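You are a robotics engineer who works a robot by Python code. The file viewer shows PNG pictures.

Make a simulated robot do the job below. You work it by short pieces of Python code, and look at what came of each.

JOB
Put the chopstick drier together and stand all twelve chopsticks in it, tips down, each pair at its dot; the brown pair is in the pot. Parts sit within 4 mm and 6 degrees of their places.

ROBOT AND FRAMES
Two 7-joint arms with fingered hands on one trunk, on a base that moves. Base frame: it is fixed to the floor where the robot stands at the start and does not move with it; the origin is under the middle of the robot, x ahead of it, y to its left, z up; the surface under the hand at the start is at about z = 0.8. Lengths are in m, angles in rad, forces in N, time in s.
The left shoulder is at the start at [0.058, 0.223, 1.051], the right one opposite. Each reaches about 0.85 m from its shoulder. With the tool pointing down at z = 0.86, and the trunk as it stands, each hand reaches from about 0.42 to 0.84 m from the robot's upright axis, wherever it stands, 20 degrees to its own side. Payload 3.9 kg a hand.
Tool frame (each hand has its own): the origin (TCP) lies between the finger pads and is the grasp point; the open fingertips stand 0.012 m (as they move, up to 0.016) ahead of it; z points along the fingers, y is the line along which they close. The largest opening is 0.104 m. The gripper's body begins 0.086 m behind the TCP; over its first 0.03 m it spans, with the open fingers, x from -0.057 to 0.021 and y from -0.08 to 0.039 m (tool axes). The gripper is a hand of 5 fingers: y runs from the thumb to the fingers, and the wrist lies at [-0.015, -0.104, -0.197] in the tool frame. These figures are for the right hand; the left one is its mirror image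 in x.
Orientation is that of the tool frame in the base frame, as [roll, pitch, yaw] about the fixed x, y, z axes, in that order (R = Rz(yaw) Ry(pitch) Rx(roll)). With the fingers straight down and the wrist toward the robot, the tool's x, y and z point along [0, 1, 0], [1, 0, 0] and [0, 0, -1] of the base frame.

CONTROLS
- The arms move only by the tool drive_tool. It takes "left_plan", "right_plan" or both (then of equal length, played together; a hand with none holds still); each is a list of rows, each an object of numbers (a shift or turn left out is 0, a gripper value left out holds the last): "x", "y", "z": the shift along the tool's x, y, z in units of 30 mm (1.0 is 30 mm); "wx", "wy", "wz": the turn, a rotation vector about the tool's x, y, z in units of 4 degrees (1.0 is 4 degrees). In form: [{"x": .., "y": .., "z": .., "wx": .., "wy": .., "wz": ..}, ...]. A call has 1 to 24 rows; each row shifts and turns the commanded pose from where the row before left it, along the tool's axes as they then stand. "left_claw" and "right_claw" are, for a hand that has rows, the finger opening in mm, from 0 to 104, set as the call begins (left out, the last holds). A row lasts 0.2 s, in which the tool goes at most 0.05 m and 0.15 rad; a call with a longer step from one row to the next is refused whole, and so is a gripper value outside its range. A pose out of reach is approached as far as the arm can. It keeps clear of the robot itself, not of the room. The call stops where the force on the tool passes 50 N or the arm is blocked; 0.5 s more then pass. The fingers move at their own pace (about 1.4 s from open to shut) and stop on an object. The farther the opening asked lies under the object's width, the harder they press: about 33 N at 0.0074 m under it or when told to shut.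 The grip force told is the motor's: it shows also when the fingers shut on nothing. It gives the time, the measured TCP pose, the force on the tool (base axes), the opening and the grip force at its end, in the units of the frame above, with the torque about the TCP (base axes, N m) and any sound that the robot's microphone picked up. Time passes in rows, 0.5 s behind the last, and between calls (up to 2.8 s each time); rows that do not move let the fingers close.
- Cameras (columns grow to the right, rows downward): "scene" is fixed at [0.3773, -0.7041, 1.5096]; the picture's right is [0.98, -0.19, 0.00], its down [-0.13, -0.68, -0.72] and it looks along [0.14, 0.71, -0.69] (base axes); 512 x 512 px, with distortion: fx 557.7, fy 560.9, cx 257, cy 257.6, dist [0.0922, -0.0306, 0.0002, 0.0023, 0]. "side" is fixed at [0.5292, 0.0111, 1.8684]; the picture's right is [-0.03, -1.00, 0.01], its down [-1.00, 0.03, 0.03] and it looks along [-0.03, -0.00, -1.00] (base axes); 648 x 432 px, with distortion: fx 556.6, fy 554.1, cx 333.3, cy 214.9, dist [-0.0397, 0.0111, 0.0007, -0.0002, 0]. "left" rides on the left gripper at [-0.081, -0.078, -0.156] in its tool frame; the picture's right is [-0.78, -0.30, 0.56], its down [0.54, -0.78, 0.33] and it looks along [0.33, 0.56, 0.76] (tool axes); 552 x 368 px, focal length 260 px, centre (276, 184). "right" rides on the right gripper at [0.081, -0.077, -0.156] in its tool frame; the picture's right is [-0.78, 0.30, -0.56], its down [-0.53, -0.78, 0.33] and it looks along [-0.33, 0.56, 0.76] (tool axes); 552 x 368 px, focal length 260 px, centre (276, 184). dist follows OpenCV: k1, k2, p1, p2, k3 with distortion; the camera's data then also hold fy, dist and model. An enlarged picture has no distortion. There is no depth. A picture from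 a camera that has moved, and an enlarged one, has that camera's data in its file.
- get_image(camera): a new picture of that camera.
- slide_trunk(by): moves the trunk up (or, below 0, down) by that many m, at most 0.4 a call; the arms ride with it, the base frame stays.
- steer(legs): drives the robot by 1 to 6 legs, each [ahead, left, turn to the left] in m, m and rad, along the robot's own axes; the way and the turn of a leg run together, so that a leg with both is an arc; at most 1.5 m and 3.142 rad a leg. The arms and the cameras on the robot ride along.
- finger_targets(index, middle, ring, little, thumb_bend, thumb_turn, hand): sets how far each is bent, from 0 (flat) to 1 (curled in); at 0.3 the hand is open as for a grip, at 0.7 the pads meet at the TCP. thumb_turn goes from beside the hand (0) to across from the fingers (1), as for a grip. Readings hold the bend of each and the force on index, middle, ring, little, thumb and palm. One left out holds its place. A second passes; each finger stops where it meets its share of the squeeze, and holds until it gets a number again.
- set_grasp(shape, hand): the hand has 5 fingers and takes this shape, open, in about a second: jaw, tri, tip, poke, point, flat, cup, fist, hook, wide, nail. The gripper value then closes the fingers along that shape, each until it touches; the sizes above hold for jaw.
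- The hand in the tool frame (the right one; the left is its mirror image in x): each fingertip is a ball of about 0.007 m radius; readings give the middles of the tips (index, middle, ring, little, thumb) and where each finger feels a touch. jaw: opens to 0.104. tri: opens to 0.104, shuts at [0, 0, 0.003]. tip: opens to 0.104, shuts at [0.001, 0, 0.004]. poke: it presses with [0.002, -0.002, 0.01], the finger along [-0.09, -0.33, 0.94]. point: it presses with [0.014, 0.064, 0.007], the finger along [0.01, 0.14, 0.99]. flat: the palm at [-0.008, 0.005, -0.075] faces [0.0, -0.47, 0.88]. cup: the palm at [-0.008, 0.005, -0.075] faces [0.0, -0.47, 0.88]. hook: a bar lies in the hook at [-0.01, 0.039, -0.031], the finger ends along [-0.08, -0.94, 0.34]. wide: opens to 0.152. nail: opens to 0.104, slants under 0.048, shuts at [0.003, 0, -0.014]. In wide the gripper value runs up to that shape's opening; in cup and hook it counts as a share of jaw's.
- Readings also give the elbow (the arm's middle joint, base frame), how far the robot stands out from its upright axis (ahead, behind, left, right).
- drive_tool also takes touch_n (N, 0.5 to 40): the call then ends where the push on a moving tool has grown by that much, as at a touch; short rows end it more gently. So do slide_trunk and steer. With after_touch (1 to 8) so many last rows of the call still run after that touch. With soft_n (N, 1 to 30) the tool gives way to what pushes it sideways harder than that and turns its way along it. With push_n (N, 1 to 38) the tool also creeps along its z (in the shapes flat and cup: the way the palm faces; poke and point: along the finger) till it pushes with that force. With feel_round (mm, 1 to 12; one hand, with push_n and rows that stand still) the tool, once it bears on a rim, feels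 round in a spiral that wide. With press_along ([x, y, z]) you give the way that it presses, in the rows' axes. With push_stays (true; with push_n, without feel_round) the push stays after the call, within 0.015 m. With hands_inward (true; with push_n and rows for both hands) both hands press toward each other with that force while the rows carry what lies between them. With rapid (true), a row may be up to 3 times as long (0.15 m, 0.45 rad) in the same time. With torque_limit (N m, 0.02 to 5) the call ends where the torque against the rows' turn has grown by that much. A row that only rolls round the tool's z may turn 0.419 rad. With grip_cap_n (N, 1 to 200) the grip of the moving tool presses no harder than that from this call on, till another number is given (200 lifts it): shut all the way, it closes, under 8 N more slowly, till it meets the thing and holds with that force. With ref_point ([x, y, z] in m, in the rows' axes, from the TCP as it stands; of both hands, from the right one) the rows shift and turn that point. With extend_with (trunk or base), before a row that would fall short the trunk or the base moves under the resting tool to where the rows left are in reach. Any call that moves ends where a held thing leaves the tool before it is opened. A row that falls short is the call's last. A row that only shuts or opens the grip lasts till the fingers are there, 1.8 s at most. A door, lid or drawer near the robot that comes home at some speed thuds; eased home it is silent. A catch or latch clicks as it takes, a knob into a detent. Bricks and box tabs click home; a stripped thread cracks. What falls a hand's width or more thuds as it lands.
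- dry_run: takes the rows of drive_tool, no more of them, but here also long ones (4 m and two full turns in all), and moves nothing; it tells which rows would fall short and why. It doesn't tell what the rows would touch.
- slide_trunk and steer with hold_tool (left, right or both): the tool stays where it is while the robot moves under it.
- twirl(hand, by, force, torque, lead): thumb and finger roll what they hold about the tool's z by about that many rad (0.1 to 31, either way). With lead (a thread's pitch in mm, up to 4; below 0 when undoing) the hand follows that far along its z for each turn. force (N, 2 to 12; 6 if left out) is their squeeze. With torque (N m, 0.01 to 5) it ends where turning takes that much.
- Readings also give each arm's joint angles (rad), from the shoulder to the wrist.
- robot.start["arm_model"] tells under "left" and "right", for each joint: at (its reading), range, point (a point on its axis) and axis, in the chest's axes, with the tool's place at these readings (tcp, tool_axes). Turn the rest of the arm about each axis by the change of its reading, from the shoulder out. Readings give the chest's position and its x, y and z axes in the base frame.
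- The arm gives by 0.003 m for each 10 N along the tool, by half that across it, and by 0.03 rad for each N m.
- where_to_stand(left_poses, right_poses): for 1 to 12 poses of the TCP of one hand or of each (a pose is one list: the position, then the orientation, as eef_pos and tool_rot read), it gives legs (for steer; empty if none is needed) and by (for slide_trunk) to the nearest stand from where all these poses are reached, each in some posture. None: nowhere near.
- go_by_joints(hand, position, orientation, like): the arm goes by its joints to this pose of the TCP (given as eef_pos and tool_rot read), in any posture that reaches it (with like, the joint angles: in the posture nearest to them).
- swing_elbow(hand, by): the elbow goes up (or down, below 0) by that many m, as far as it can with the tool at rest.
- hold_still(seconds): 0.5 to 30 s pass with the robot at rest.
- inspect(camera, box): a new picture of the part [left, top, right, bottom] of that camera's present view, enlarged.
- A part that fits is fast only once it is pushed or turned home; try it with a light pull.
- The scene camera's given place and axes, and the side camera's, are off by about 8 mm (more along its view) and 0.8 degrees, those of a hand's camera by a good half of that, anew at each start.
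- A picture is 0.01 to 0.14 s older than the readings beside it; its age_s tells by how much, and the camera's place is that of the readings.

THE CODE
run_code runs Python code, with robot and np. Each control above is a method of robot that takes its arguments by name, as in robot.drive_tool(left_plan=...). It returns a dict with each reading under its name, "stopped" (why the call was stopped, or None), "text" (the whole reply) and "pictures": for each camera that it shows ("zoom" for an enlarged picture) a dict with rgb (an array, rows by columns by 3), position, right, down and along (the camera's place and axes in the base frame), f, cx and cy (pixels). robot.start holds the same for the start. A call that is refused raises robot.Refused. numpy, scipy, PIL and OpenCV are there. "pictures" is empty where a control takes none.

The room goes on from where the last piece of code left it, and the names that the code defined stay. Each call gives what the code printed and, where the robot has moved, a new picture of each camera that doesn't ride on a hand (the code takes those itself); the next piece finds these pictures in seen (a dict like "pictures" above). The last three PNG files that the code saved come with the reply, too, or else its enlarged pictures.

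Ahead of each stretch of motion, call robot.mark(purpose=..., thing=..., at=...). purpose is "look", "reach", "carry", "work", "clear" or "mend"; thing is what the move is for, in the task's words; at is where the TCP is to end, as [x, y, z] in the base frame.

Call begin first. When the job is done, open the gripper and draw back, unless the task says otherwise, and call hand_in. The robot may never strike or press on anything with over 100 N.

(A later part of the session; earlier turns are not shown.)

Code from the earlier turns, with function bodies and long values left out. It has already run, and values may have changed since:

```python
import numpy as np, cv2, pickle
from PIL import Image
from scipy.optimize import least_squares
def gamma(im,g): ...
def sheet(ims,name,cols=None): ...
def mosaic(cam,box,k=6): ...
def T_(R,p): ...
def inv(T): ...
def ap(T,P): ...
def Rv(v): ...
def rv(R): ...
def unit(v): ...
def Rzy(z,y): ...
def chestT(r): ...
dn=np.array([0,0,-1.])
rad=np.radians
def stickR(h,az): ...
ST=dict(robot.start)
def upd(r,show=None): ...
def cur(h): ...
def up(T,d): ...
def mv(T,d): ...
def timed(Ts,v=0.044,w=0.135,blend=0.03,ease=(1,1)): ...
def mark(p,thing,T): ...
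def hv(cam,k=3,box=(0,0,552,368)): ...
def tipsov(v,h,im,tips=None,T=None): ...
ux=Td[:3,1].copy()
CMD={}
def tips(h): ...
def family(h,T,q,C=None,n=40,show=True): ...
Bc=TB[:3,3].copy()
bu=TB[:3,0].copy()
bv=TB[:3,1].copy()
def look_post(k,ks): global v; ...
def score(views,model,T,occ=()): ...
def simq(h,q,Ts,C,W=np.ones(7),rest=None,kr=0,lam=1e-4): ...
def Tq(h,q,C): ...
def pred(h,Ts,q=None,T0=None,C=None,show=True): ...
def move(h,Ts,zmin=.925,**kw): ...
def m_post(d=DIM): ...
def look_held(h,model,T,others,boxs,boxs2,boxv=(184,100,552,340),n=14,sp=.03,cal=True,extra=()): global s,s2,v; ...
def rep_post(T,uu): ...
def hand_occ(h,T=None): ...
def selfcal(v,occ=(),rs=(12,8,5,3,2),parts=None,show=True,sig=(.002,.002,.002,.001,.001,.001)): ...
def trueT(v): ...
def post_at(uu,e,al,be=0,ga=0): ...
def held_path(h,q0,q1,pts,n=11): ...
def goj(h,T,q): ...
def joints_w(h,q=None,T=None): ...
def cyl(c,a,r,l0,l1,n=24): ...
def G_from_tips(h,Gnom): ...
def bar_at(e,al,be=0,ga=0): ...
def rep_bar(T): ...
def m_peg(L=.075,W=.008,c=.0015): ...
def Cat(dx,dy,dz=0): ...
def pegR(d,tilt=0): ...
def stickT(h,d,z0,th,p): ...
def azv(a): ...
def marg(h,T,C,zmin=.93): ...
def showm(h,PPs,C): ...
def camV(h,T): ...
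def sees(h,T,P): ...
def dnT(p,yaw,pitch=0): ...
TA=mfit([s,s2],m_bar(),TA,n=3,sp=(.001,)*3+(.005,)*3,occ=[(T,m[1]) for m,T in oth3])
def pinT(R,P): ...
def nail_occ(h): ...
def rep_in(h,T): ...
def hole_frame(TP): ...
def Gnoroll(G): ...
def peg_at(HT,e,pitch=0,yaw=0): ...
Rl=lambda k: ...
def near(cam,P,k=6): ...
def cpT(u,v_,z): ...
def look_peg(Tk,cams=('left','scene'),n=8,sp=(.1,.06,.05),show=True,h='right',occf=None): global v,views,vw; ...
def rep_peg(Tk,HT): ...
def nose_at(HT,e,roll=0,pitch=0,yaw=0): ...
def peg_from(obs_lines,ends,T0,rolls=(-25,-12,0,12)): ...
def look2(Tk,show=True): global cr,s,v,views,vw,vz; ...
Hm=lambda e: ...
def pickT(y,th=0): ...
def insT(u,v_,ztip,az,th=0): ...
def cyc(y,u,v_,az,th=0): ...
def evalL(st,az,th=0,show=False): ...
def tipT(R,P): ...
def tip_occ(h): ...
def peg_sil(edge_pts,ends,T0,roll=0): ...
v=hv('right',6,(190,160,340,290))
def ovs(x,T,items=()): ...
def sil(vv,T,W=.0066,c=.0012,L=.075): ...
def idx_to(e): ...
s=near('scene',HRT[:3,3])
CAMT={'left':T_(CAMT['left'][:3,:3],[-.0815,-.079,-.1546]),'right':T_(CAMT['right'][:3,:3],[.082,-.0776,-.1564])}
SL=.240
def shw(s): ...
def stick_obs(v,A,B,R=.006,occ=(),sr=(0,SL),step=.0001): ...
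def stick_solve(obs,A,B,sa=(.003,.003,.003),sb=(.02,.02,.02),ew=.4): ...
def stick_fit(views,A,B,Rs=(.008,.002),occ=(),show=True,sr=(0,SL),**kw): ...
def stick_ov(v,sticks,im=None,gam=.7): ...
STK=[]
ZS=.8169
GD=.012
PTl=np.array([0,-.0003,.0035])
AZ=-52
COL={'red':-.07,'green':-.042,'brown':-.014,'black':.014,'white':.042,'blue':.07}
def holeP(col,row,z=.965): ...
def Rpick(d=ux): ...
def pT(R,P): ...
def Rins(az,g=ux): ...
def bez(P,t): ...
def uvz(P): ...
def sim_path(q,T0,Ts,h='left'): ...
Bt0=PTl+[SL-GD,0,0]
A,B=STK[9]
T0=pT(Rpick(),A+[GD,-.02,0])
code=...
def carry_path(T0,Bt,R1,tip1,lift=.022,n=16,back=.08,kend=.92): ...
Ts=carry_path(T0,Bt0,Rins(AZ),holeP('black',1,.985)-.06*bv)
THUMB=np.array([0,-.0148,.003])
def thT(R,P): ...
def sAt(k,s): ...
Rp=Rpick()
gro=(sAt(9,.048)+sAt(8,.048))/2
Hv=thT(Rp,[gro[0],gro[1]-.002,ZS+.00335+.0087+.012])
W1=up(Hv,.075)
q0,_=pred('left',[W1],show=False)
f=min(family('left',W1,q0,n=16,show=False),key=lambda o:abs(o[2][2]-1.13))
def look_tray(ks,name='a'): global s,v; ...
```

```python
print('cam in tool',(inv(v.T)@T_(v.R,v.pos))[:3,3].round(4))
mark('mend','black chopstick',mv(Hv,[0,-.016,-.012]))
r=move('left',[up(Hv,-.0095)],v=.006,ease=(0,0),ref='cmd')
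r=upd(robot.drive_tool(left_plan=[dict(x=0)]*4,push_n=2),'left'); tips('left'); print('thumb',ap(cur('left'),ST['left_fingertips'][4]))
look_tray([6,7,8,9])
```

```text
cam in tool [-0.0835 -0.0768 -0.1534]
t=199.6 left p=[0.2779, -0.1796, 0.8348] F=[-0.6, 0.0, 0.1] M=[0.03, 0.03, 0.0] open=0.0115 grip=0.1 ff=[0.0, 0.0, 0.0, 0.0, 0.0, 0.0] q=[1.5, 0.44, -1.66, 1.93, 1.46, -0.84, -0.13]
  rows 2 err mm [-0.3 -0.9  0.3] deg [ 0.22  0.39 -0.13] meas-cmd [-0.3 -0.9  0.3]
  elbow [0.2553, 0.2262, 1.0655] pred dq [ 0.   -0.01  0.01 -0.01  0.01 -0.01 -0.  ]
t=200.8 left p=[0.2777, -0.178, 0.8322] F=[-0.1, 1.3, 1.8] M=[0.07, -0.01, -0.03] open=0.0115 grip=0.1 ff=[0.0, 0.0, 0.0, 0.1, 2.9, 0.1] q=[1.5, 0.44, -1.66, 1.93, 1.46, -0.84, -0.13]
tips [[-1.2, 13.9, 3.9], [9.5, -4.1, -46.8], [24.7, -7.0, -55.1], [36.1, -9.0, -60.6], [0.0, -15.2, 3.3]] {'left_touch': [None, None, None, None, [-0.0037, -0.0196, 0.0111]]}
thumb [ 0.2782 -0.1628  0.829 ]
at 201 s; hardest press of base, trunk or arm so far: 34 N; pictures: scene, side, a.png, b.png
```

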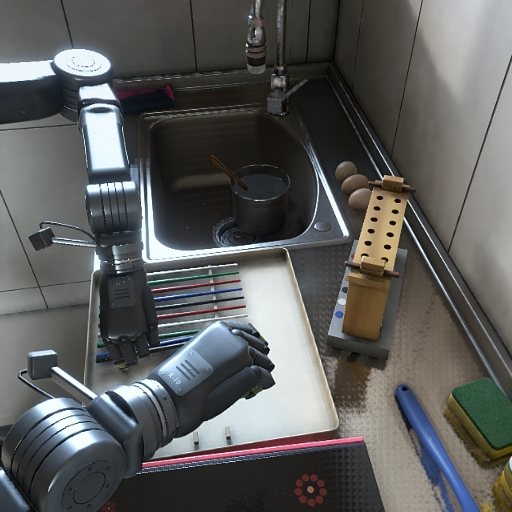

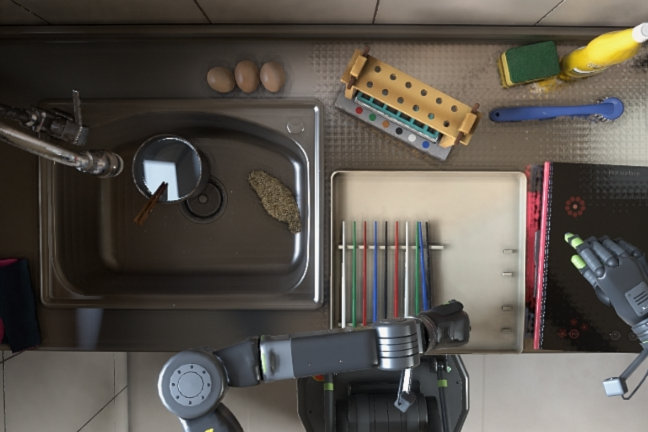

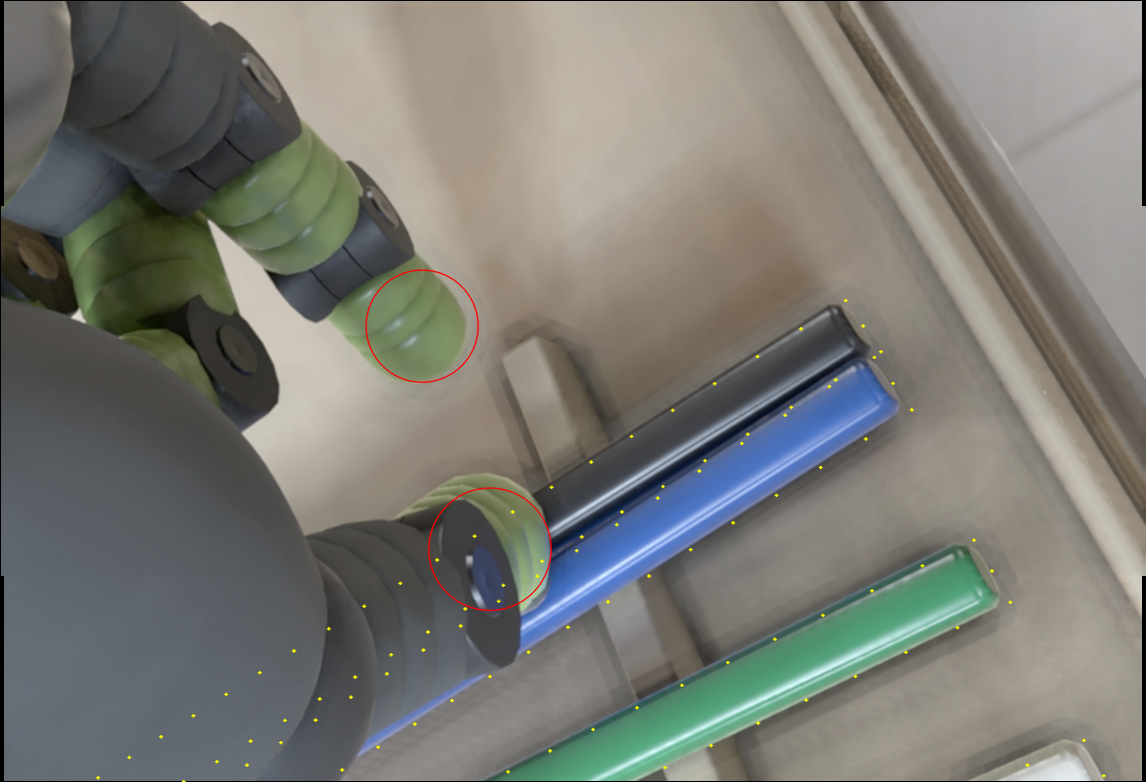

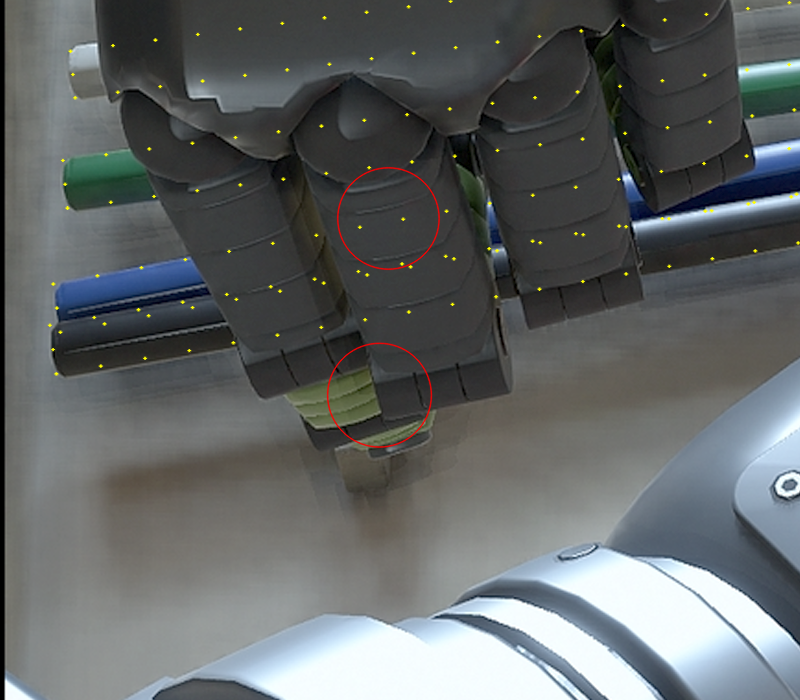

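```python
code='''
def cal_sticks(v,ks,occ=(),show=True):
    obs=[(STK[k],stick_obs(v,*STK[k],.003,occ,sr=(0,.09))) for k in ks]; obs=[(s_,o) for s_,o in obs if o is not None and o['q']>.55]
    sig=np.array([.0015]*3+[.001]*3); own0=v.own.copy()
    def f(x):
        o=[]
        for (A,B),ob in obs:
            pa,pb=v.proj(np.array([A,A+(B-A)*.3]),None,x*sig); t=unit(pb-pa); n=np.array([-t[1],t[0]]); o+=[(p-pa)@n/k/.0002 for p,k in ob['pts']]
            if 'A' in ob['ends']:
                p,k=ob['ends']['A']; cs=abs(unit(B-A)@unit(A-v.pos)); o.append(((p-pa)@t/k+.6*shw(0)*cs)/.0004)
        o=np.array(o); return np.r_[np.sign(o)*np.sqrt(4*np.log1p(o**2/4)),x]
    sol=least_squares(f,np.zeros(6)); v.own=sol.x*sig
    if show: print('cal',(v.own*1000).round(1),[round(float(o['q']),2) for _,o in obs],(sol.fun[:-6]*.2).round(1))
    return v
def camTool(v):
    p0,R0,_=v.pose(own=np.zeros(6)); p,R,_=v.pose(); return T_(R,p)@inv(T_(R0,p0))@T_(v.R,v.pos)@inv(CAMT[v.cam])
'''
open('lib13.py','a').write(code); exec(code)
CAMT['left']=T_(CAMT['left'][:3,:3],[-.0817,-.0782,-.155])
print('cam in tool',(inv(v.T)@T_(v.R,v.pos))[:3,3].round(4))
cal_sticks(v,[7,8,9],[tip_occ('left')]); Tt=camTool(v); print('true-read',(Tt-cur('left'))[:3,3]*1000,'touch',ap(Tt,ST['left_touch'][4]),'ball',ap(Tt,THUMB),'blue',sAt(8,.044),'black',sAt(9,.044))
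Image.fromarray(tipsov(v,'left',stick_ov(v,STK[6:]),tips=[[0,.014,.0035],THUMB],T=Tt)).save('a.png')
```

```text
cam in tool [-0.0816 -0.0759 -0.1561]
cal [ 0.1  0.6 -0.   1.4 -0.2  0.3] [0.96, 1.12, 0.99] [-0.1 -0.1  0.   0.4  0.6  0.  -0.  -0.  -0. ]
true-read [-1.5611 -2.6038  0.1418] touch [ 0.273  -0.1608  0.8213] ball [ 0.2766 -0.1658  0.8294] blue [ 0.2748 -0.158   0.8167] black [ 0.2745 -0.166   0.8172]
at 201 s; hardest press of base, trunk or arm so far: 34 N; pictures: a.png
```

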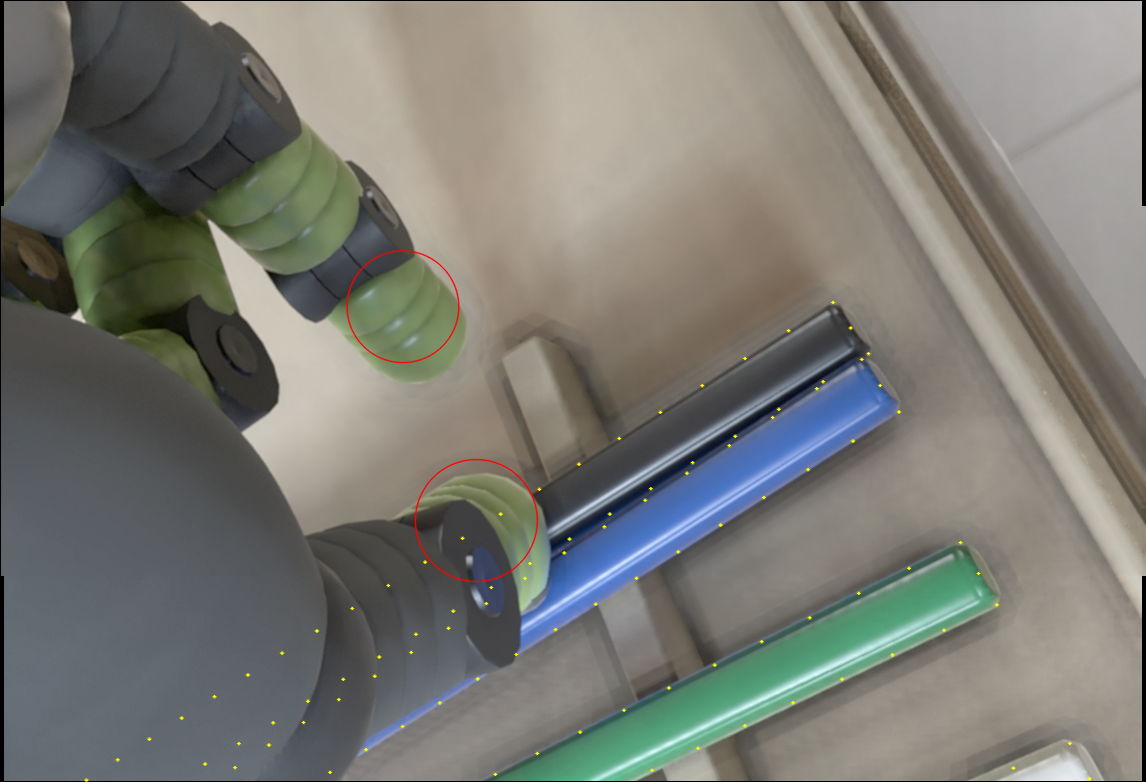

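```python
CAMT['left']=T_(CAMT['left'][:3,:3],[-.0819,-.0762,-.1563])
T0=cur('left'); CMD['left']=T0.copy()
r=move('left',[mv(T0,[0,-.0005,.0015]),mv(T0,[0,-.004,.0015]),mv(T0,[0,-.004,-.0003])],v=.003,ease=(0,0),blend=0,ref='cmd',show=False)
r=upd(robot.drive_tool(left_plan=[dict(x=0)]*2+[dict(y=.003/.03)]*5,push_n=2),'left'); tips('left'); print('thumb',ap(cur('left'),THUMB))
look_tray([6,7,8,9])
```

```text
t=203.7 left p=[0.2787, -0.198, 0.8328] F=[0.2, -0.5, 1.3] M=[0.03, -0.01, 0.04] open=0.0114 grip=0.1 ff=[0.1, 0.0, 0.0, 0.0, 0.9, 0.0] q=[1.5, 0.38, -1.65, 1.9, 1.44, -0.84, -0.1]
tips [[-1.2, 13.9, 3.9], [9.5, -4.1, -46.8], [24.7, -7.0, -55.1], [36.1, -9.0, -60.6], [0.4, -15.7, 2.9]] {'left_touch': [None, None, None, None, [-0.0032, -0.0186, 0.0114]]}
thumb [ 0.2791 -0.1832  0.8299]
at 204 s; hardest press of base, trunk or arm so far: 34 N; pictures: scene, side, a.png, b.png
```

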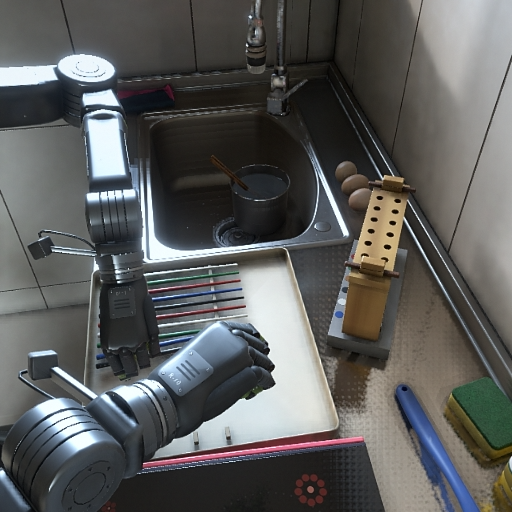

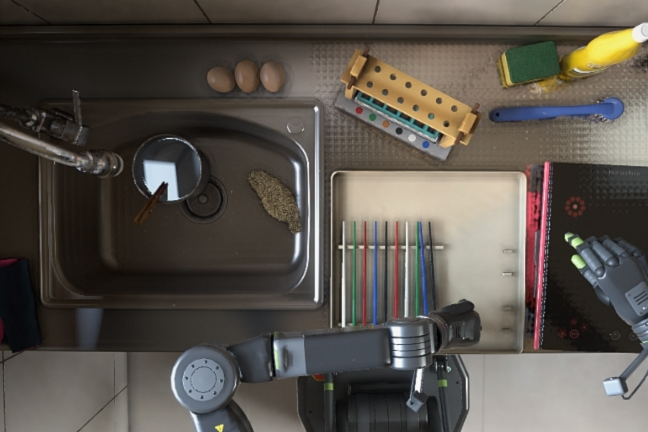

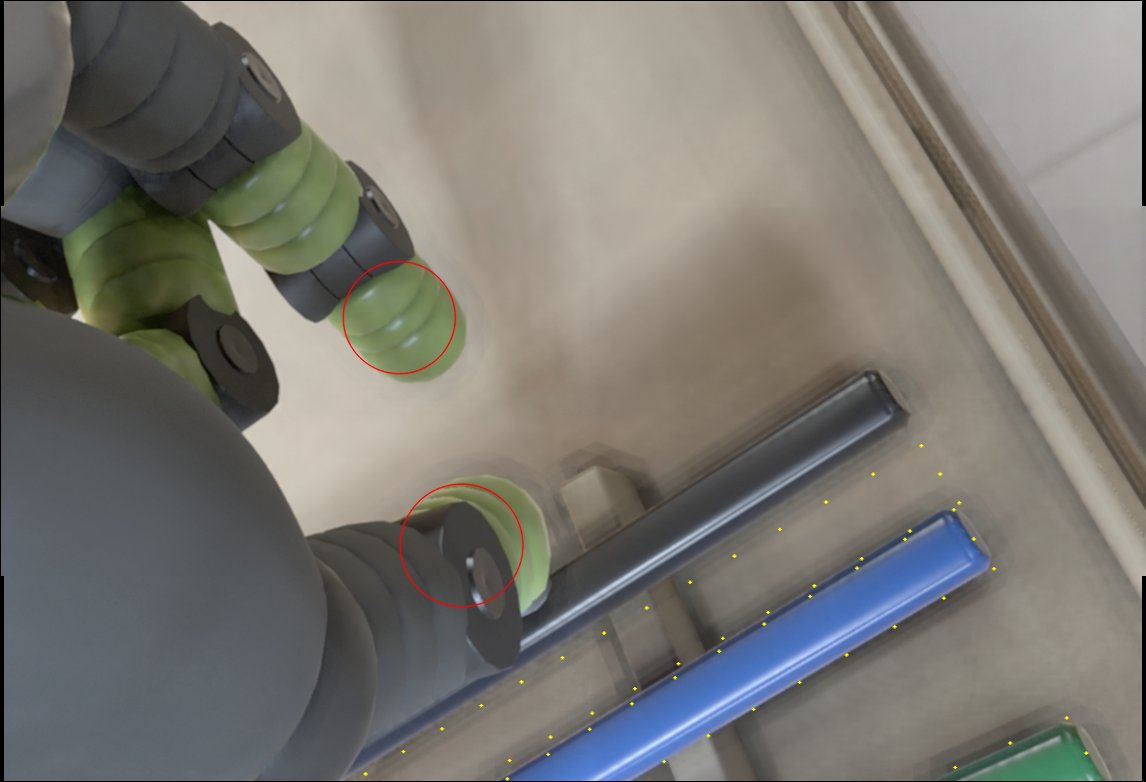

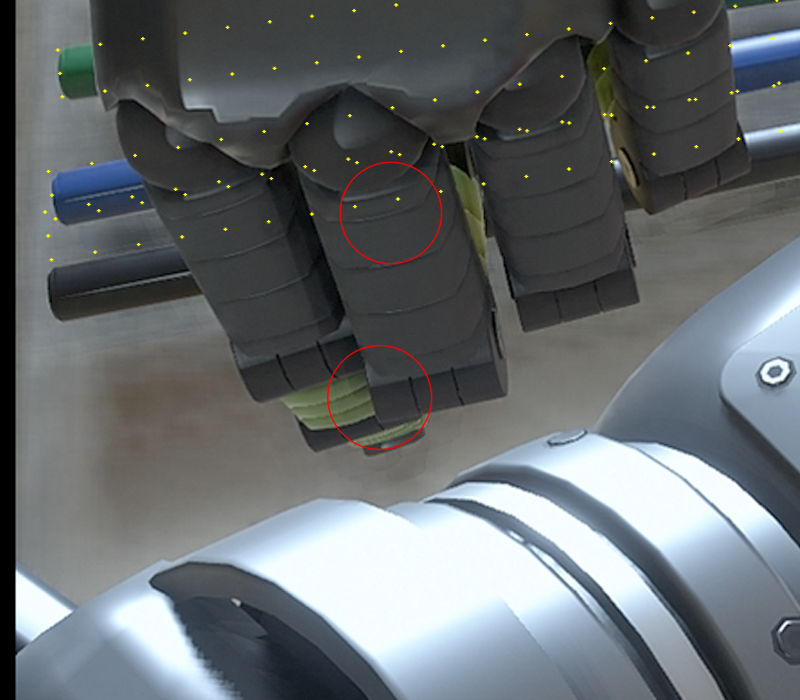

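```python
code='''
def tray_views():
    return mosaic('side',[325,205,460,355],6), mosaic('scene',[85,255,270,375],6)
def arm_occ(h):
    P,W=joints_w(h); o=[]
    for a,b,r_ in ((P[3],P[5],.05),(P[1],P[3],.06)):
        L=np.linalg.norm(b-a); o.append((T_(Rzy(b-a,[.01,.3,1]),a),[(np.array([-r_,-r_,-r_]),np.array([r_,r_,L+r_]))]))
    return o
def all_occ(): return [tip_occ('left'),tip_occ('right')]+arm_occ('left')+arm_occ('right')
def refit(k,views,guess=None,R=.004):
    A,B=guess or STK[k]; A=A.copy(); B=B.copy(); A[2]=B[2]=ZS
    STK[k]=stick_fit(views,A,B,Rs=(R,.001),occ=all_occ(),sa=(.003,.006,.0005),sb=(.003,.006,.0005)); return STK[k]
def moveT(Tt,Ts,**kw):
    D=cur('left')@inv(Tt); return move('left',[D@T for T in Ts],ref='meas',**kw)
def hook_path(k,gapw=.0225,sh_=.047):
    "thumb into the gap left of stick k, draw it right, then down and back to its thick end"
    Rp=Rpick(STK[k-1][1]-STK[k-1][0]) if k else Rpick([1,-.03,0]); Rp=Rpick([1,-.03,0]); ey=Rp[:,1]; top=ZS+.00335
    nb=(lambda s: sAt(k-1,s)) if k else (lambda s: sAt(0,s)-.0225*ey)
    g=(sAt(k,sh_)-nb(sh_))@ey-.0067; gg=(sAt(k,GD)-nb(GD))@ey-.0067; need=max(0,gapw-gg); dn_=need*(.19-sh_)/(.19-GD)
    h=.0055 if g>.012 else .006; rt=np.sqrt(.0072**2-(h+.0004)**2)
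    c=nb(sh_)+ey*(.00335+(g+.0058-rt)/2); c[2]=top+h
    e=sAt(k,sh_)+ey*(-.00335-rt+dn_); e[2]=top+h
    Pg=sAt(k,GD)+ey*need; fin=nb(GD)+ey*(.00335+(gg+need+.0115-.0072)/2); fin[2]=ZS
    print('gap',round(g*1000,1),round(gg*1000,1),'draw',round(dn_*1000,1),'thumb-target',round(((Pg-fin)@ey)*1000,1))
    mid=(e+fin)/2; mid[2]=top+h-.001; mid+=ey*((fin-mid)@ey)
    Bn=STK[k][1]-ey*dn_*.05/(.19-sh_); An=STK[k][0]+ey*dn_*.19/(.19-sh_)
    return [thT(Rp,p) for p in (c+[0,0,.012],c,e,mid,fin)],(An,Bn)
'''
open('lib13.py','a').write(code); exec(code)
st_,sc_=tray_views(); cal_sticks(v,[8],[tip_occ('left')])
A,B=STK[9]; refit(9,[st_,sc_,v],guess=(A+[0,-.0095,0],B+[0,.002,0])); refit(8,[st_,sc_,v],R=.002); refit(7,[st_,sc_],R=.002)
cal_sticks(v,[8,9],[tip_occ('left')]); Tt=camTool(v); print('true-read',(Tt-cur('left'))[:3,3]*1000,'ball',ap(Tt,THUMB))
H,guess=hook_path(9); print([ap(T,THUMB).round(4).tolist() for T in H],guess)
sheet([stick_ov(st_,STK[7:]),tipsov(v,'left',stick_ov(v,STK[7:]),tips=[[0,.014,.0035],THUMB],T=Tt)],'a')
```

```text
cal [ 0.1  0.2  0.2  0.3  0.  -0.1] [1.03] [ 0.1 -0.1  0. ]
stick A [ 0.2305 -0.1768  0.817 ] B [ 0.4701 -0.1624  0.8169] [('side', 0.46, '', (83, 237)), ('left', 0.82, 'A', (2, 45))] res [-0.7  0.1 -0.   0.4 -0.   0. ]
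stick A [ 0.2311 -0.1602  0.8166] B [ 0.4709 -0.1502  0.8163] [('side', 0.99, 'B', (89, 237)), ('scene', 0.64, '', (98, 237)), ('left', 1.01, 'A', (2, 53))] res [ 0.3 -0.3  0.   0.3  0.9 -0.  -0.4 -0.   0. ]
stick A [ 0.2319 -0.1386  0.8166] B [ 0.4719 -0.1446  0.8168] [('side', 0.92, 'B', (84, 237)), ('scene', 0.65, '', (96, 237))] res [-0.2  0.   0.   0.2 -0.   0. ]
cal [0.1 0.2 0.1 0.4 0.1 0.3] [1.0, 0.82] [-0.  -0.3 -0.   0.   0.4  0. ]
true-read [-2.0179  0.9637 -2.5417] ball [ 0.2771 -0.1822  0.8273]
gap 9.1 9.7 draw 10.3 thumb-target 12.4
[[0.2777, -0.1674, 0.8382], [0.2777, -0.1674, 0.8262], [0.2773, -0.1776, 0.8262], [0.2599, -0.177, 0.8252], [0.2425, -0.1764, 0.8169]] (array([ 0.2301, -0.1905,  0.817 ]), array([ 0.4702, -0.1588,  0.8169]))
at 204 s; hardest press of base, trunk or arm so far: 34 N; pictures: none, as the robot has not moved
```

```python
CAMT['left']=T_(CAMT['left'][:3,:3],[-.0823,-.0765,-.1571])
A,B=STK[9]; vr=hv('right',4,(0,110,138,250)); 
STK[9]=stick_fit([st_,v],A,np.array([.47,-.1595,ZS]),Rs=(.002,.001),occ=all_occ(),sa=(.003,.006,.0005),sb=(.003,.006,.0005))
sheet([stick_ov(st_,STK[7:]),st_.rgb],'a')
```

```text
stick A [ 0.2306 -0.1769  0.817 ] B [ 0.4702 -0.1626  0.8169] [('side', 0.5, '', (83, 237)), ('left', 0.81, 'A', (2, 45))] res [-0.9  0.  -0.   0.3  0.  -0. ]
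at 204 s; hardest press of base, trunk or arm so far: 34 N; pictures: a.png
```

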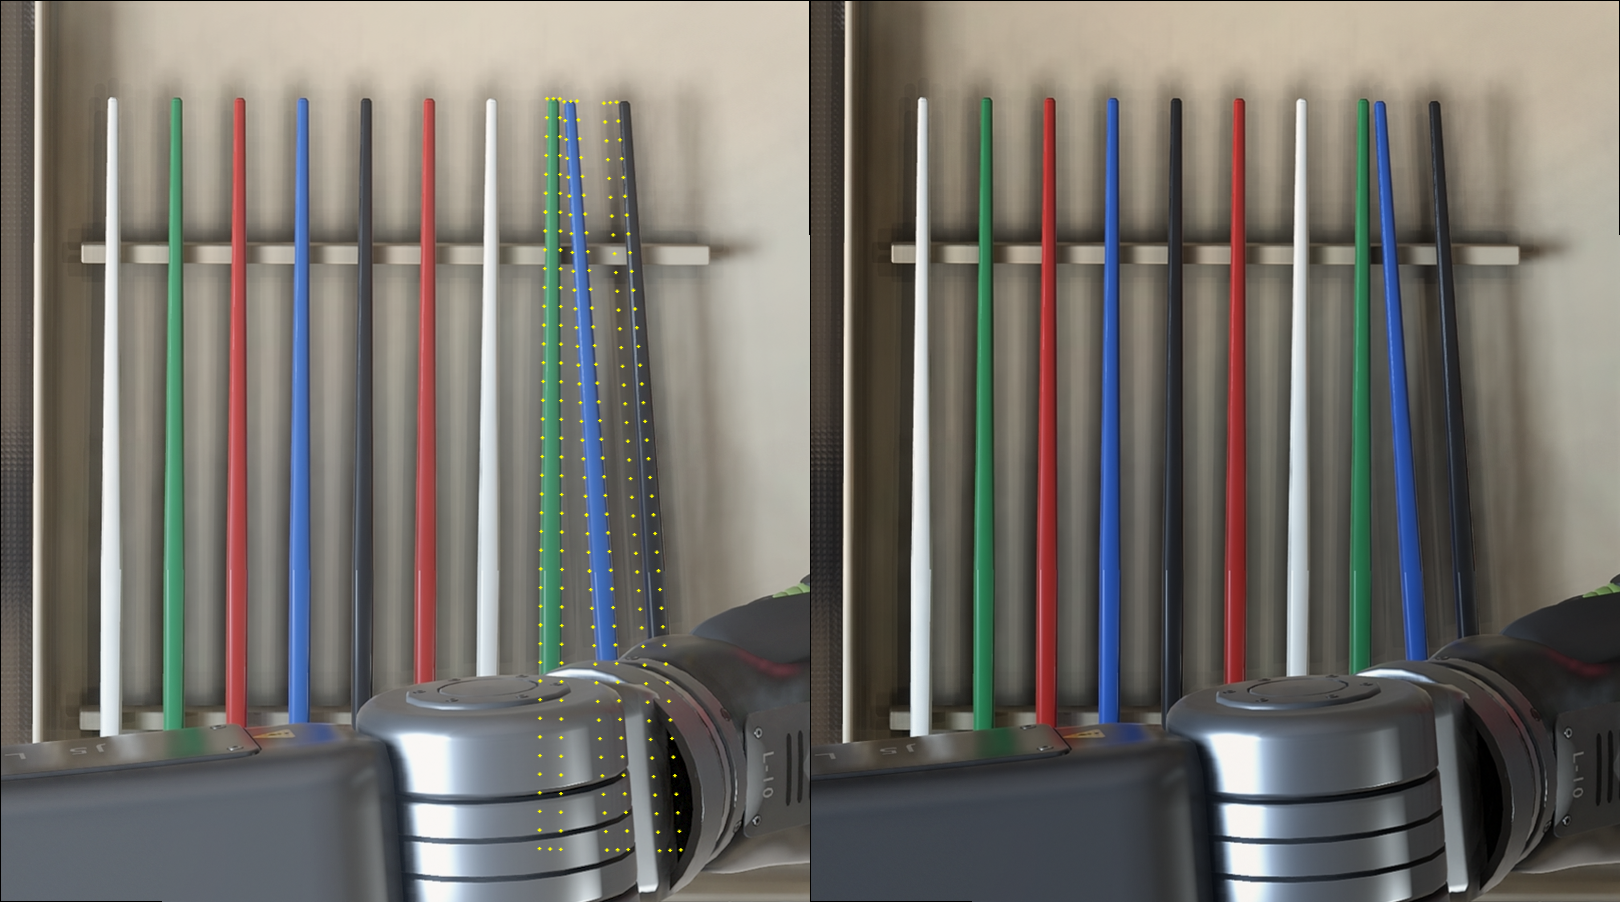

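```python
STK[9]=stick_fit([st_,v],A,st_.onz((625,101),ZS),Rs=(.002,.001),occ=all_occ(),sa=(.003,.006,.0005),sb=(.003,.006,.0005))
code=open('lib13.py').read(); i0=code.index('def hook_path'); src=code[i0:].replace('gg+need+.0115-.0072','gg+need+.0102-.0072').replace('gapw=.0225','gapw=.021'); exec(src); open('lib13.py','a').write('\n'+src)
Tt=camTool(v); H,guess=hook_path(9,gapw=.0195); print([ap(T,THUMB).round(4).tolist() for T in H],guess)
mark('reach','black chopstick',H[-1])
r=moveT(Tt,[up(Tt,.002),up(H[1],.004)]+H[1:],v=.006,blend=[.002,.002,.0005,.001,.006],touch_n=5); tips('left')
STK[9]=guess; look_tray([7,8,9])
```

```text
stick A [ 0.2306 -0.1768  0.8169] B [ 0.4704 -0.1671  0.8169] [('side', 0.77, 'B', (83, 237)), ('left', 0.82, 'A', (2, 45))] res [ 0.4 -0.1  0.  -0.  -0.3 -0.   0. ]
gap 10.0 10.0 draw 7.7 thumb-target 11.6
[[0.2777, -0.1678, 0.8382], [0.2777, -0.1678, 0.8262], [0.2776, -0.1759, 0.8262], [0.2601, -0.1748, 0.8252], [0.2426, -0.1743, 0.8169]] (array([ 0.2303, -0.187 ,  0.8169]), array([ 0.4705, -0.1644,  0.8169]))
STOPPED: stopped in row 14 (left hand): the force on the tool changed by as much as was asked; the commanded pose now lies on the row's line, as far along as the tool got
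t=207.4 left p=[0.2448, -0.1891, 0.8248] F=[-0.7, -0.5, 3.4] M=[0.04, -0.02, 0.03] open=0.0124 grip=0.1 ff=[0.0, 0.1, 0.1, 0.0, 2.9, 0.1] q=[1.46, 0.42, -1.67, 2.02, 1.3, -0.84, 0.04]
  rows 14 err mm [1.  0.7 1.5] deg [-0.26 -0.11  0.32] meas-cmd [0. 0. 0.]
  elbow [0.2579, 0.2206, 1.0509] pred dq [-0.01  0.    0.01 -0.   -0.   -0.01 -0.  ]
tips [[-1.2, 13.9, 3.9], [9.5, -4.1, -46.8], [24.7, -7.0, -55.1], [36.1, -9.0, -60.6], [0.4, -15.7, 2.9]] {'left_touch': [None, None, None, None, [0.0016, -0.013, 0.0098]]}
at 207 s; hardest press of base, trunk or arm so far: 34 N; pictures: scene, side, a.png, b.png
```

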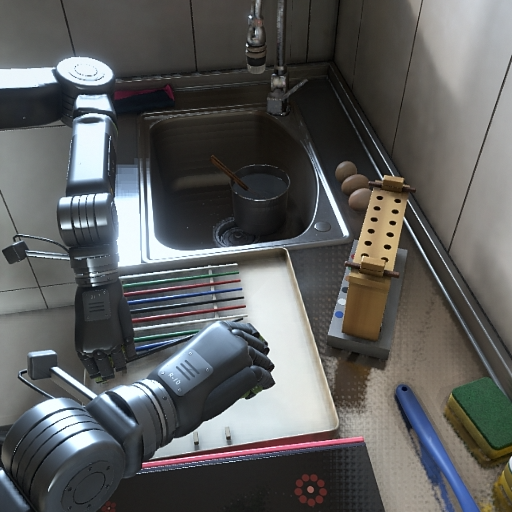

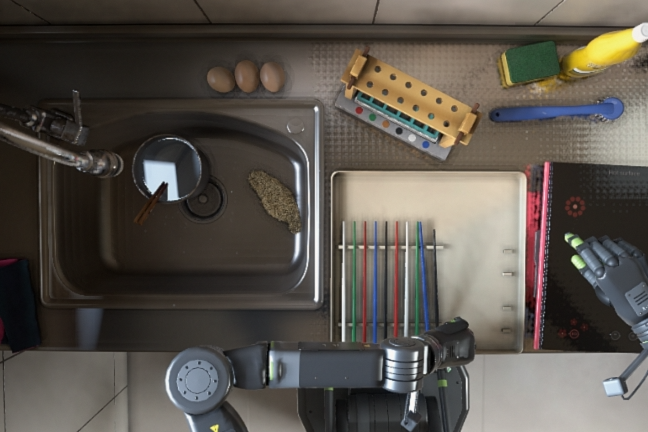

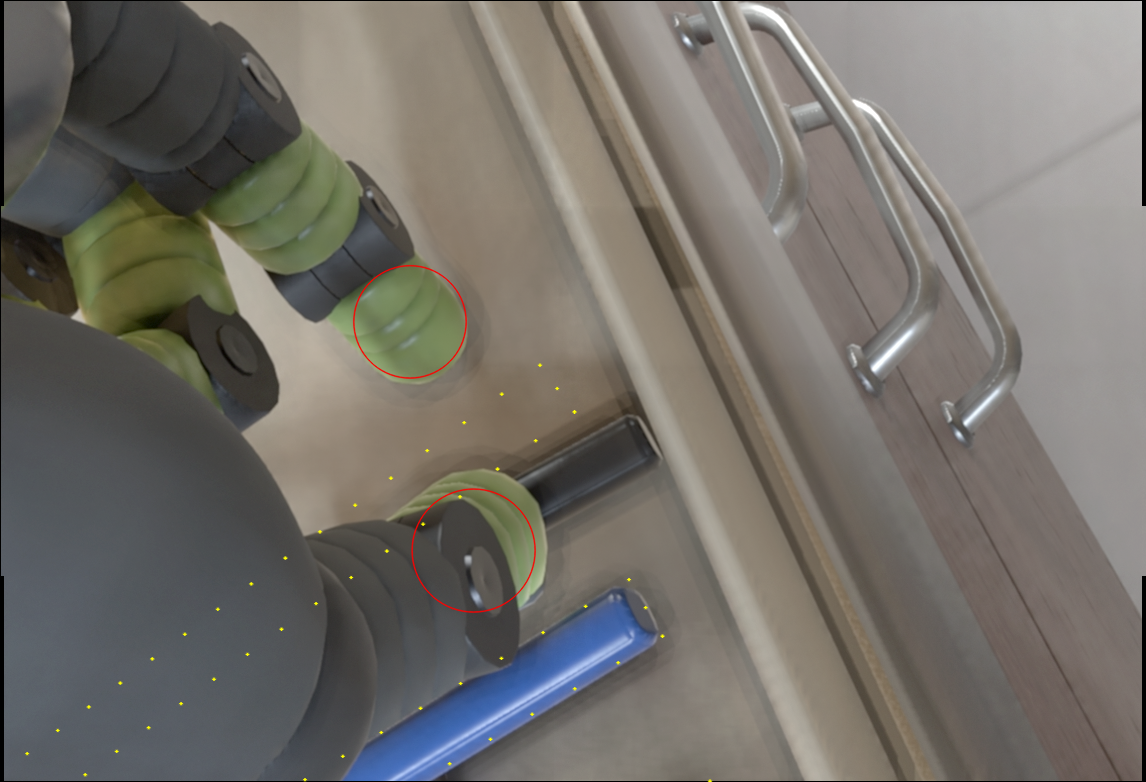

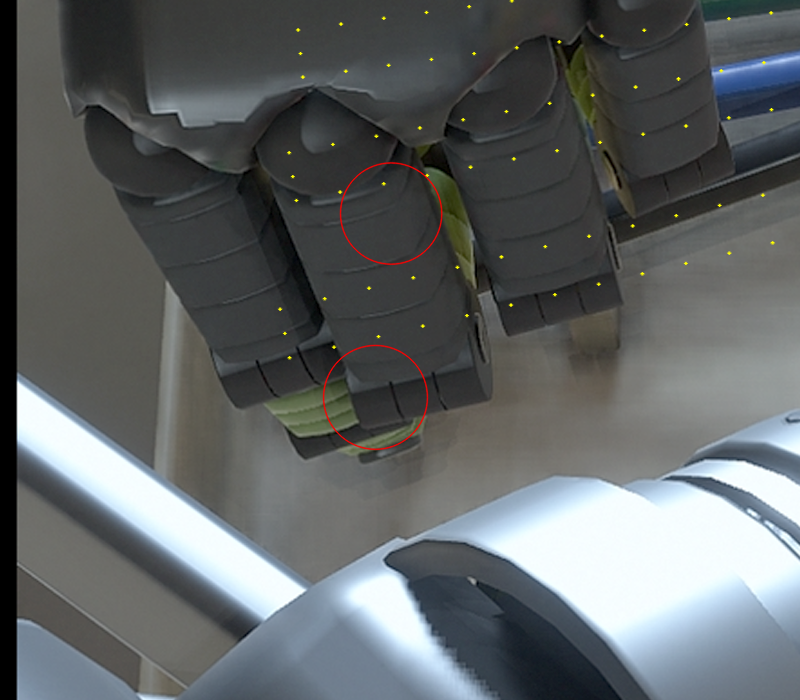

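```python
st_,sc_=tray_views(); vr=hv('right',4,(0,100,138,250)); sheet([st_.crop((500,450),700,900,1),gamma(vr.crop((276,300),900,900,1.5).rgb,.7)],'a'); sc_.save('b',.7)
cal_sticks(v,[8],[tip_occ('left')]); Tt=camTool(v); print('true-read',(Tt-cur('left'))[:3,3]*1000,'ball',ap(Tt,THUMB),'touch',ap(Tt,ST['left_touch'][4]))
```

```text
cal [ 0.2  0.2 -0.1  0.5 -0.5  0.1] [1.02] [ 0.  -0.1  0.1]
true-read [-1.1436 -0.6628 -2.5221] ball [ 0.244  -0.175   0.8192] touch [ 0.2456 -0.1769  0.8124]
at 207 s; hardest press of base, trunk or arm so far: 34 N; pictures: a.png, b.png
```

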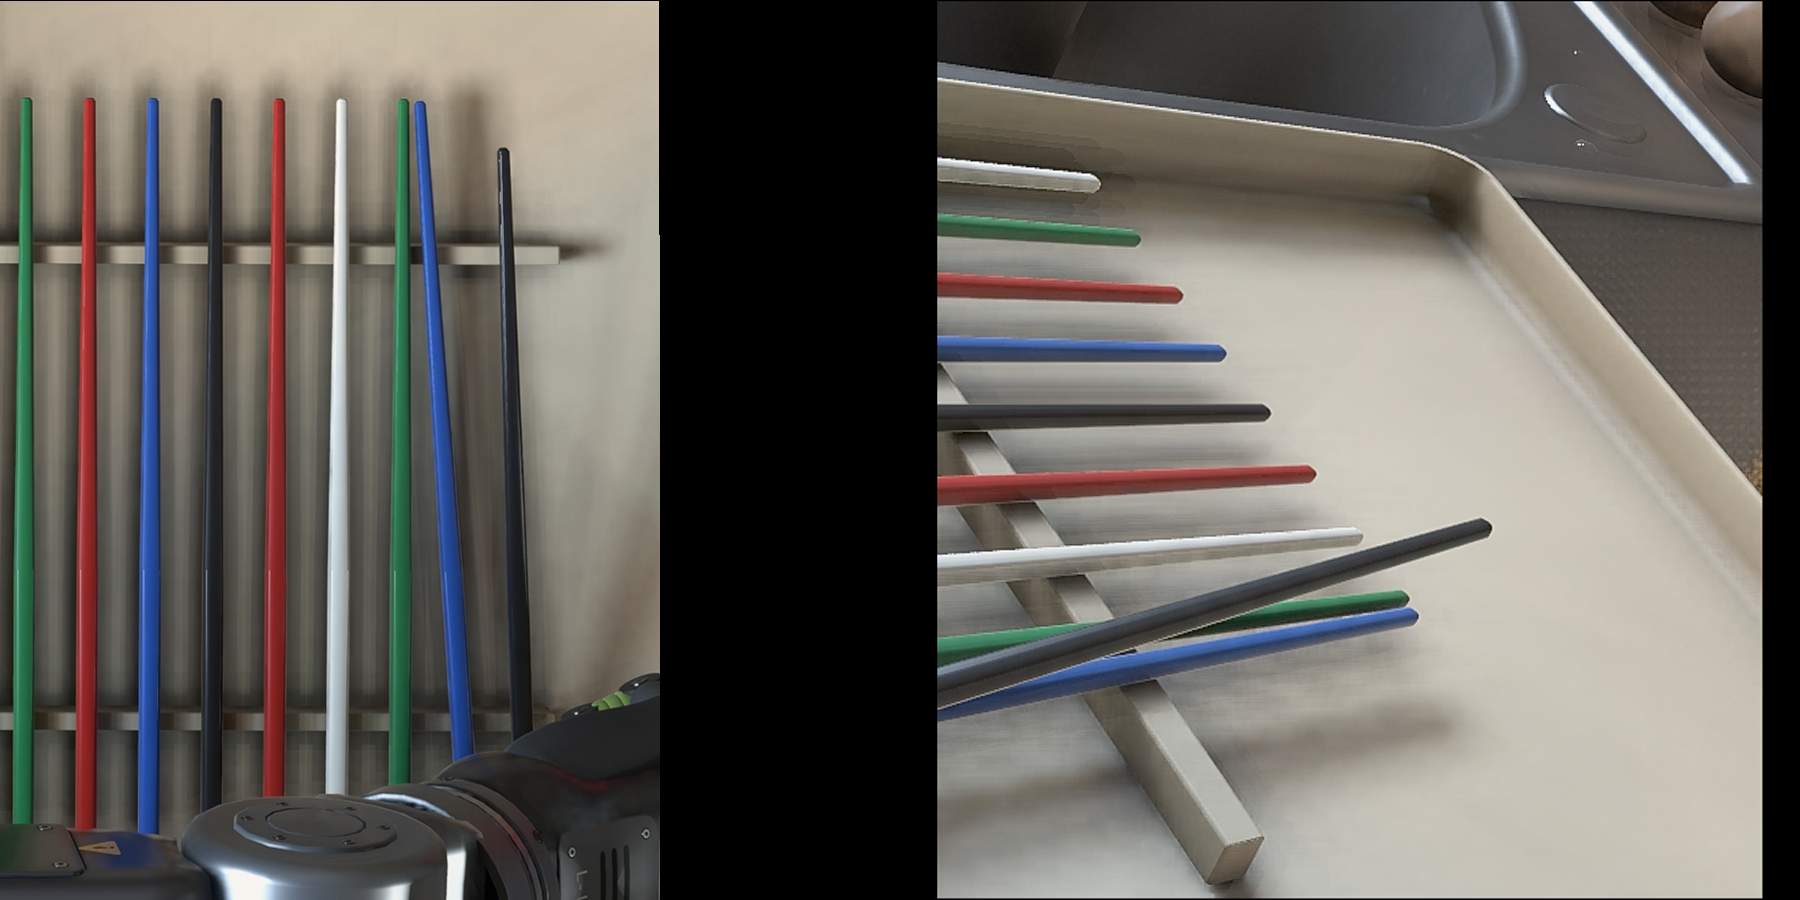

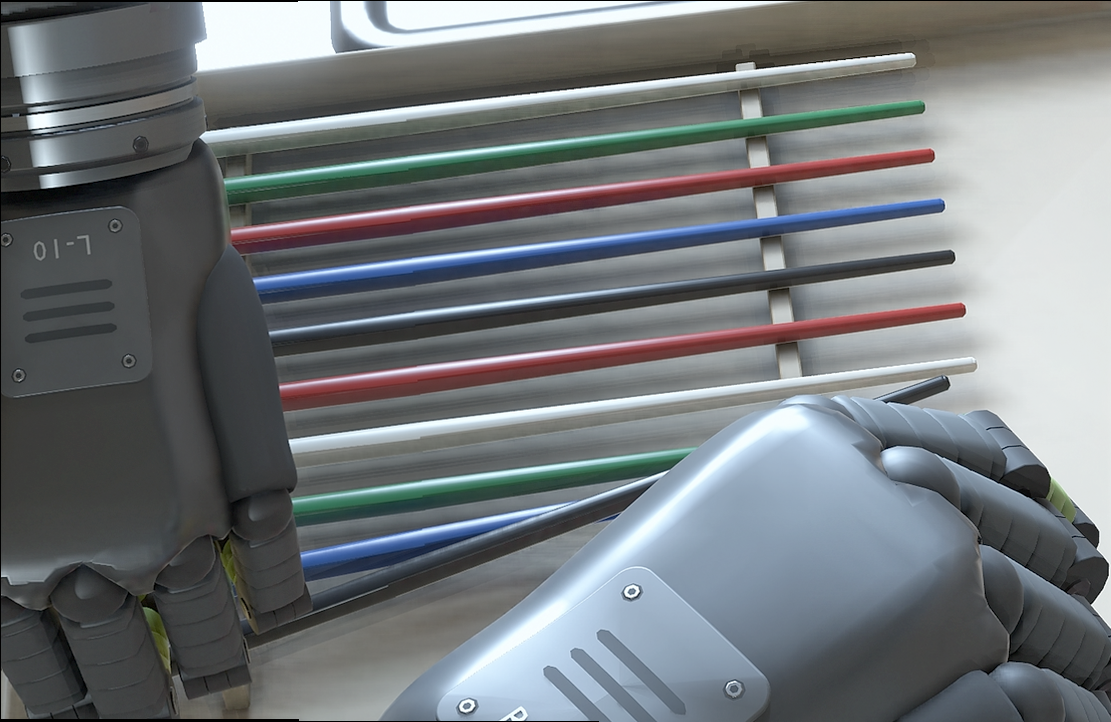

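```python
A0=np.array([.221,-.180,.8075]); B0=np.array([.456,-.172,.857])
Ab,Bb=stick_fit([st_,sc_,vr,v],A0,B0,Rs=(.008,.002),occ=[tip_occ('left'),hand_occ('right')],sa=(.004,)*3,sb=(.01,)*3)
sheet([stick_ov(x,[(Ab,Bb)]) for x in (st_,v)],'a') if False else sheet([stick_ov(st_.crop((600,450),500,900,1),[(Ab,Bb)]),stick_ov(v,[(Ab,Bb)])],'a')
RHO=20
def Rrho(rho=RHO,d=(1,-.03,0)): R=Rpick(d); return Rv(R[:,0]*rad(rho))@R
INDEX=np.array([-.0003,.0141,.0035])
def ixT(R,P): return T_(R,np.asarray(P)-R@INDEX)
for y,col in ((-.185,'black'),(-.165,'blue'),(-.085,'black'),(-.005,'white')):
    T0=pT(Rrho(),[.243,y,ZS]); q,_=pred('left',[up(T0,.02),T0]); Ts=carry_path(T0,Bt0,Rins(AZ),holeP(col,1,.978))
    print(y,sim_path(q,T0,Ts),sim_path(q,T0,Ts+[up(Ts[-1],-.14)]),len(timed([T0]+Ts,blend=.02)))
```

```text
stick A [ 0.2258 -0.1809  0.8063] B [ 0.4583 -0.1673  0.8644] [('side', 0.96, 'B', (63, 237)), ('scene', 0.9, '', (102, 222)), ('right', 1.06, 'B', (162, 237)), ('left', 0.81, 'A', (2, 18))] res [ 0.1 -0.   0.   0.1  0.9 -0.7 -0.1  0.  -0.1 -0.1 -0.   0. ]
    [ 0.243 -0.186  0.84 ] q [ 1.63  0.18 -1.7   1.9   1.45 -1.16  0.13] elbow [0.281 0.143 1.101] min z 1.053 margin 0.49 err 0.0
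    [ 0.243 -0.186  0.82 ] q [ 1.59  0.18 -1.74  1.88  1.41 -1.13  0.13] elbow [0.28  0.142 1.09 ] min z 1.09 margin 0.58 err 0.0
-0.185 (array([ 1.3761,  0.0925, -0.7195,  1.1718,  0.1063, -0.7162,  2.18  ]), np.float64(0.49), np.float64(1.03), np.float64(0.0003)) (array([ 1.0954,  0.0819, -0.6927,  1.1804, -0.1799, -0.5215,  2.3142]), np.float64(0.48), np.float64(0.953), np.float64(0.0003)) 24
    [ 0.243 -0.166  0.84 ] q [ 1.63  0.25 -1.71  1.95  1.45 -1.15  0.12] elbow [0.278 0.163 1.102] min z 1.053 margin 0.49 err 0.0
    [ 0.243 -0.166  0.82 ] q [ 1.6   0.24 -1.74  1.93  1.41 -1.13  0.12] elbow [0.277 0.162 1.091] min z 1.091 margin 0.57 err 0.0
-0.165 (array([ 1.3606,  0.0138, -0.7502,  1.2303, -0.0082, -0.8133,  2.2654]), np.float64(0.42), np.float64(1.025), np.float64(0.0003)) (array([ 1.082 ,  0.0212, -0.7626,  1.2387, -0.3011, -0.628 ,  2.4276]), np.float64(0.42), np.float64(0.948), np.float64(0.0003)) 24
    [ 0.243 -0.086  0.84 ] q [ 1.64  0.5  -1.73  2.12  1.46 -1.14  0.02] elbow [0.252 0.243 1.106] min z 1.053 margin 0.4 err 0.0
    [ 0.243 -0.086  0.82 ] q [ 1.6   0.5  -1.76  2.1   1.41 -1.11  0.02] elbow [0.252 0.242 1.095] min z 1.095 margin 0.4 err 0.0
-0.085 (array([ 1.4193,  0.1367, -0.8227,  1.1718,  0.1247, -0.7085,  2.2812]), np.float64(0.35), np.float64(1.043), np.float64(0.0004)) (array([ 1.1351,  0.1251, -0.7892,  1.1804, -0.1972, -0.5333,  2.4375]), np.float64(0.35), np.float64(0.963), np.float64(0.0004)) 24
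    [ 0.243 -0.006  0.84 ] q [ 1.65  0.78 -1.75  2.22  1.49 -1.13 -0.16] elbow [0.203 0.318 1.109] min z 1.053 margin 0.29 err 0.0
    [ 0.243 -0.006  0.82 ] q [ 1.61  0.77 -1.78  2.21  1.44 -1.1  -0.16] elbow [0.204 0.317 1.098] min z 1.098 margin 0.29 err 0.0
-0.005 (array([ 1.4541,  0.1345, -0.9239,  1.2058,  0.0884, -0.7575,  2.4096]), np.float64(0.28), np.float64(1.054), np.float64(0.0007)) (array([ 1.1724,  0.1326, -0.9127,  1.2142, -0.255 , -0.6067,  2.5938]), np.float64(0.28), np.float64(0.973), np.float64(0.0007)) 24
at 207 s; hardest press of base, trunk or arm so far: 34 N; pictures: none, as the robot has not moved
```

```python
T0=cur('left'); Hv=ixT(Rrho(),[.277,-.176,ZS+.00335+.0077+.010])
mark('mend','black chopstick',Hv)
r=move('left',[up(T0,.012)],v=.003,ease=(0,0),ref='meas',show=False)
r=move('left',[up(T0,.02),Hv],v=.014,w=.09,ease=(0,1),blend=.006,ref='cmd'); tips('left')
STK[9]=(np.array([.2255,-.181,ZS]),np.array([.465,-.167,ZS]))
look_tray([7,8,9]); st_,sc_=tray_views(); Image.fromarray(stick_ov(st_,STK[7:])).save('c.png')
```

```text
t=210.4 left p=[0.2786, -0.1661, 0.8451] F=[0.5, -0.3, -0.9] M=[0.01, 0.03, 0.0] open=0.0124 grip=0.0 ff=[0.1, 0.1, 0.0, 0.0, 0.0, 0.1] q=[1.63, 0.26, -1.69, 1.84, 1.51, -1.16, -0.01]
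  rows 7 err mm [ 0.9 -2.1 -1. ] deg [ 0.14 -0.12 -0.11] meas-cmd [ 0.9 -2.1 -1. ]
  elbow [0.2785, 0.166, 1.1011] pred dq [-0.01 -0.    0.01 -0.   -0.01 -0.01 -0.  ]
tips [[-1.2, 13.9, 3.9], [9.5, -4.1, -46.8], [24.7, -7.0, -55.1], [36.1, -9.0, -60.6], [0.4, -15.7, 2.9]] {'left_touch': [None, None, None, None, [0.0016, -0.013, 0.0098]]}
at 210 s; hardest press of base, trunk or arm so far: 34 N; pictures: scene, side, a.png, b.png, c.png
```

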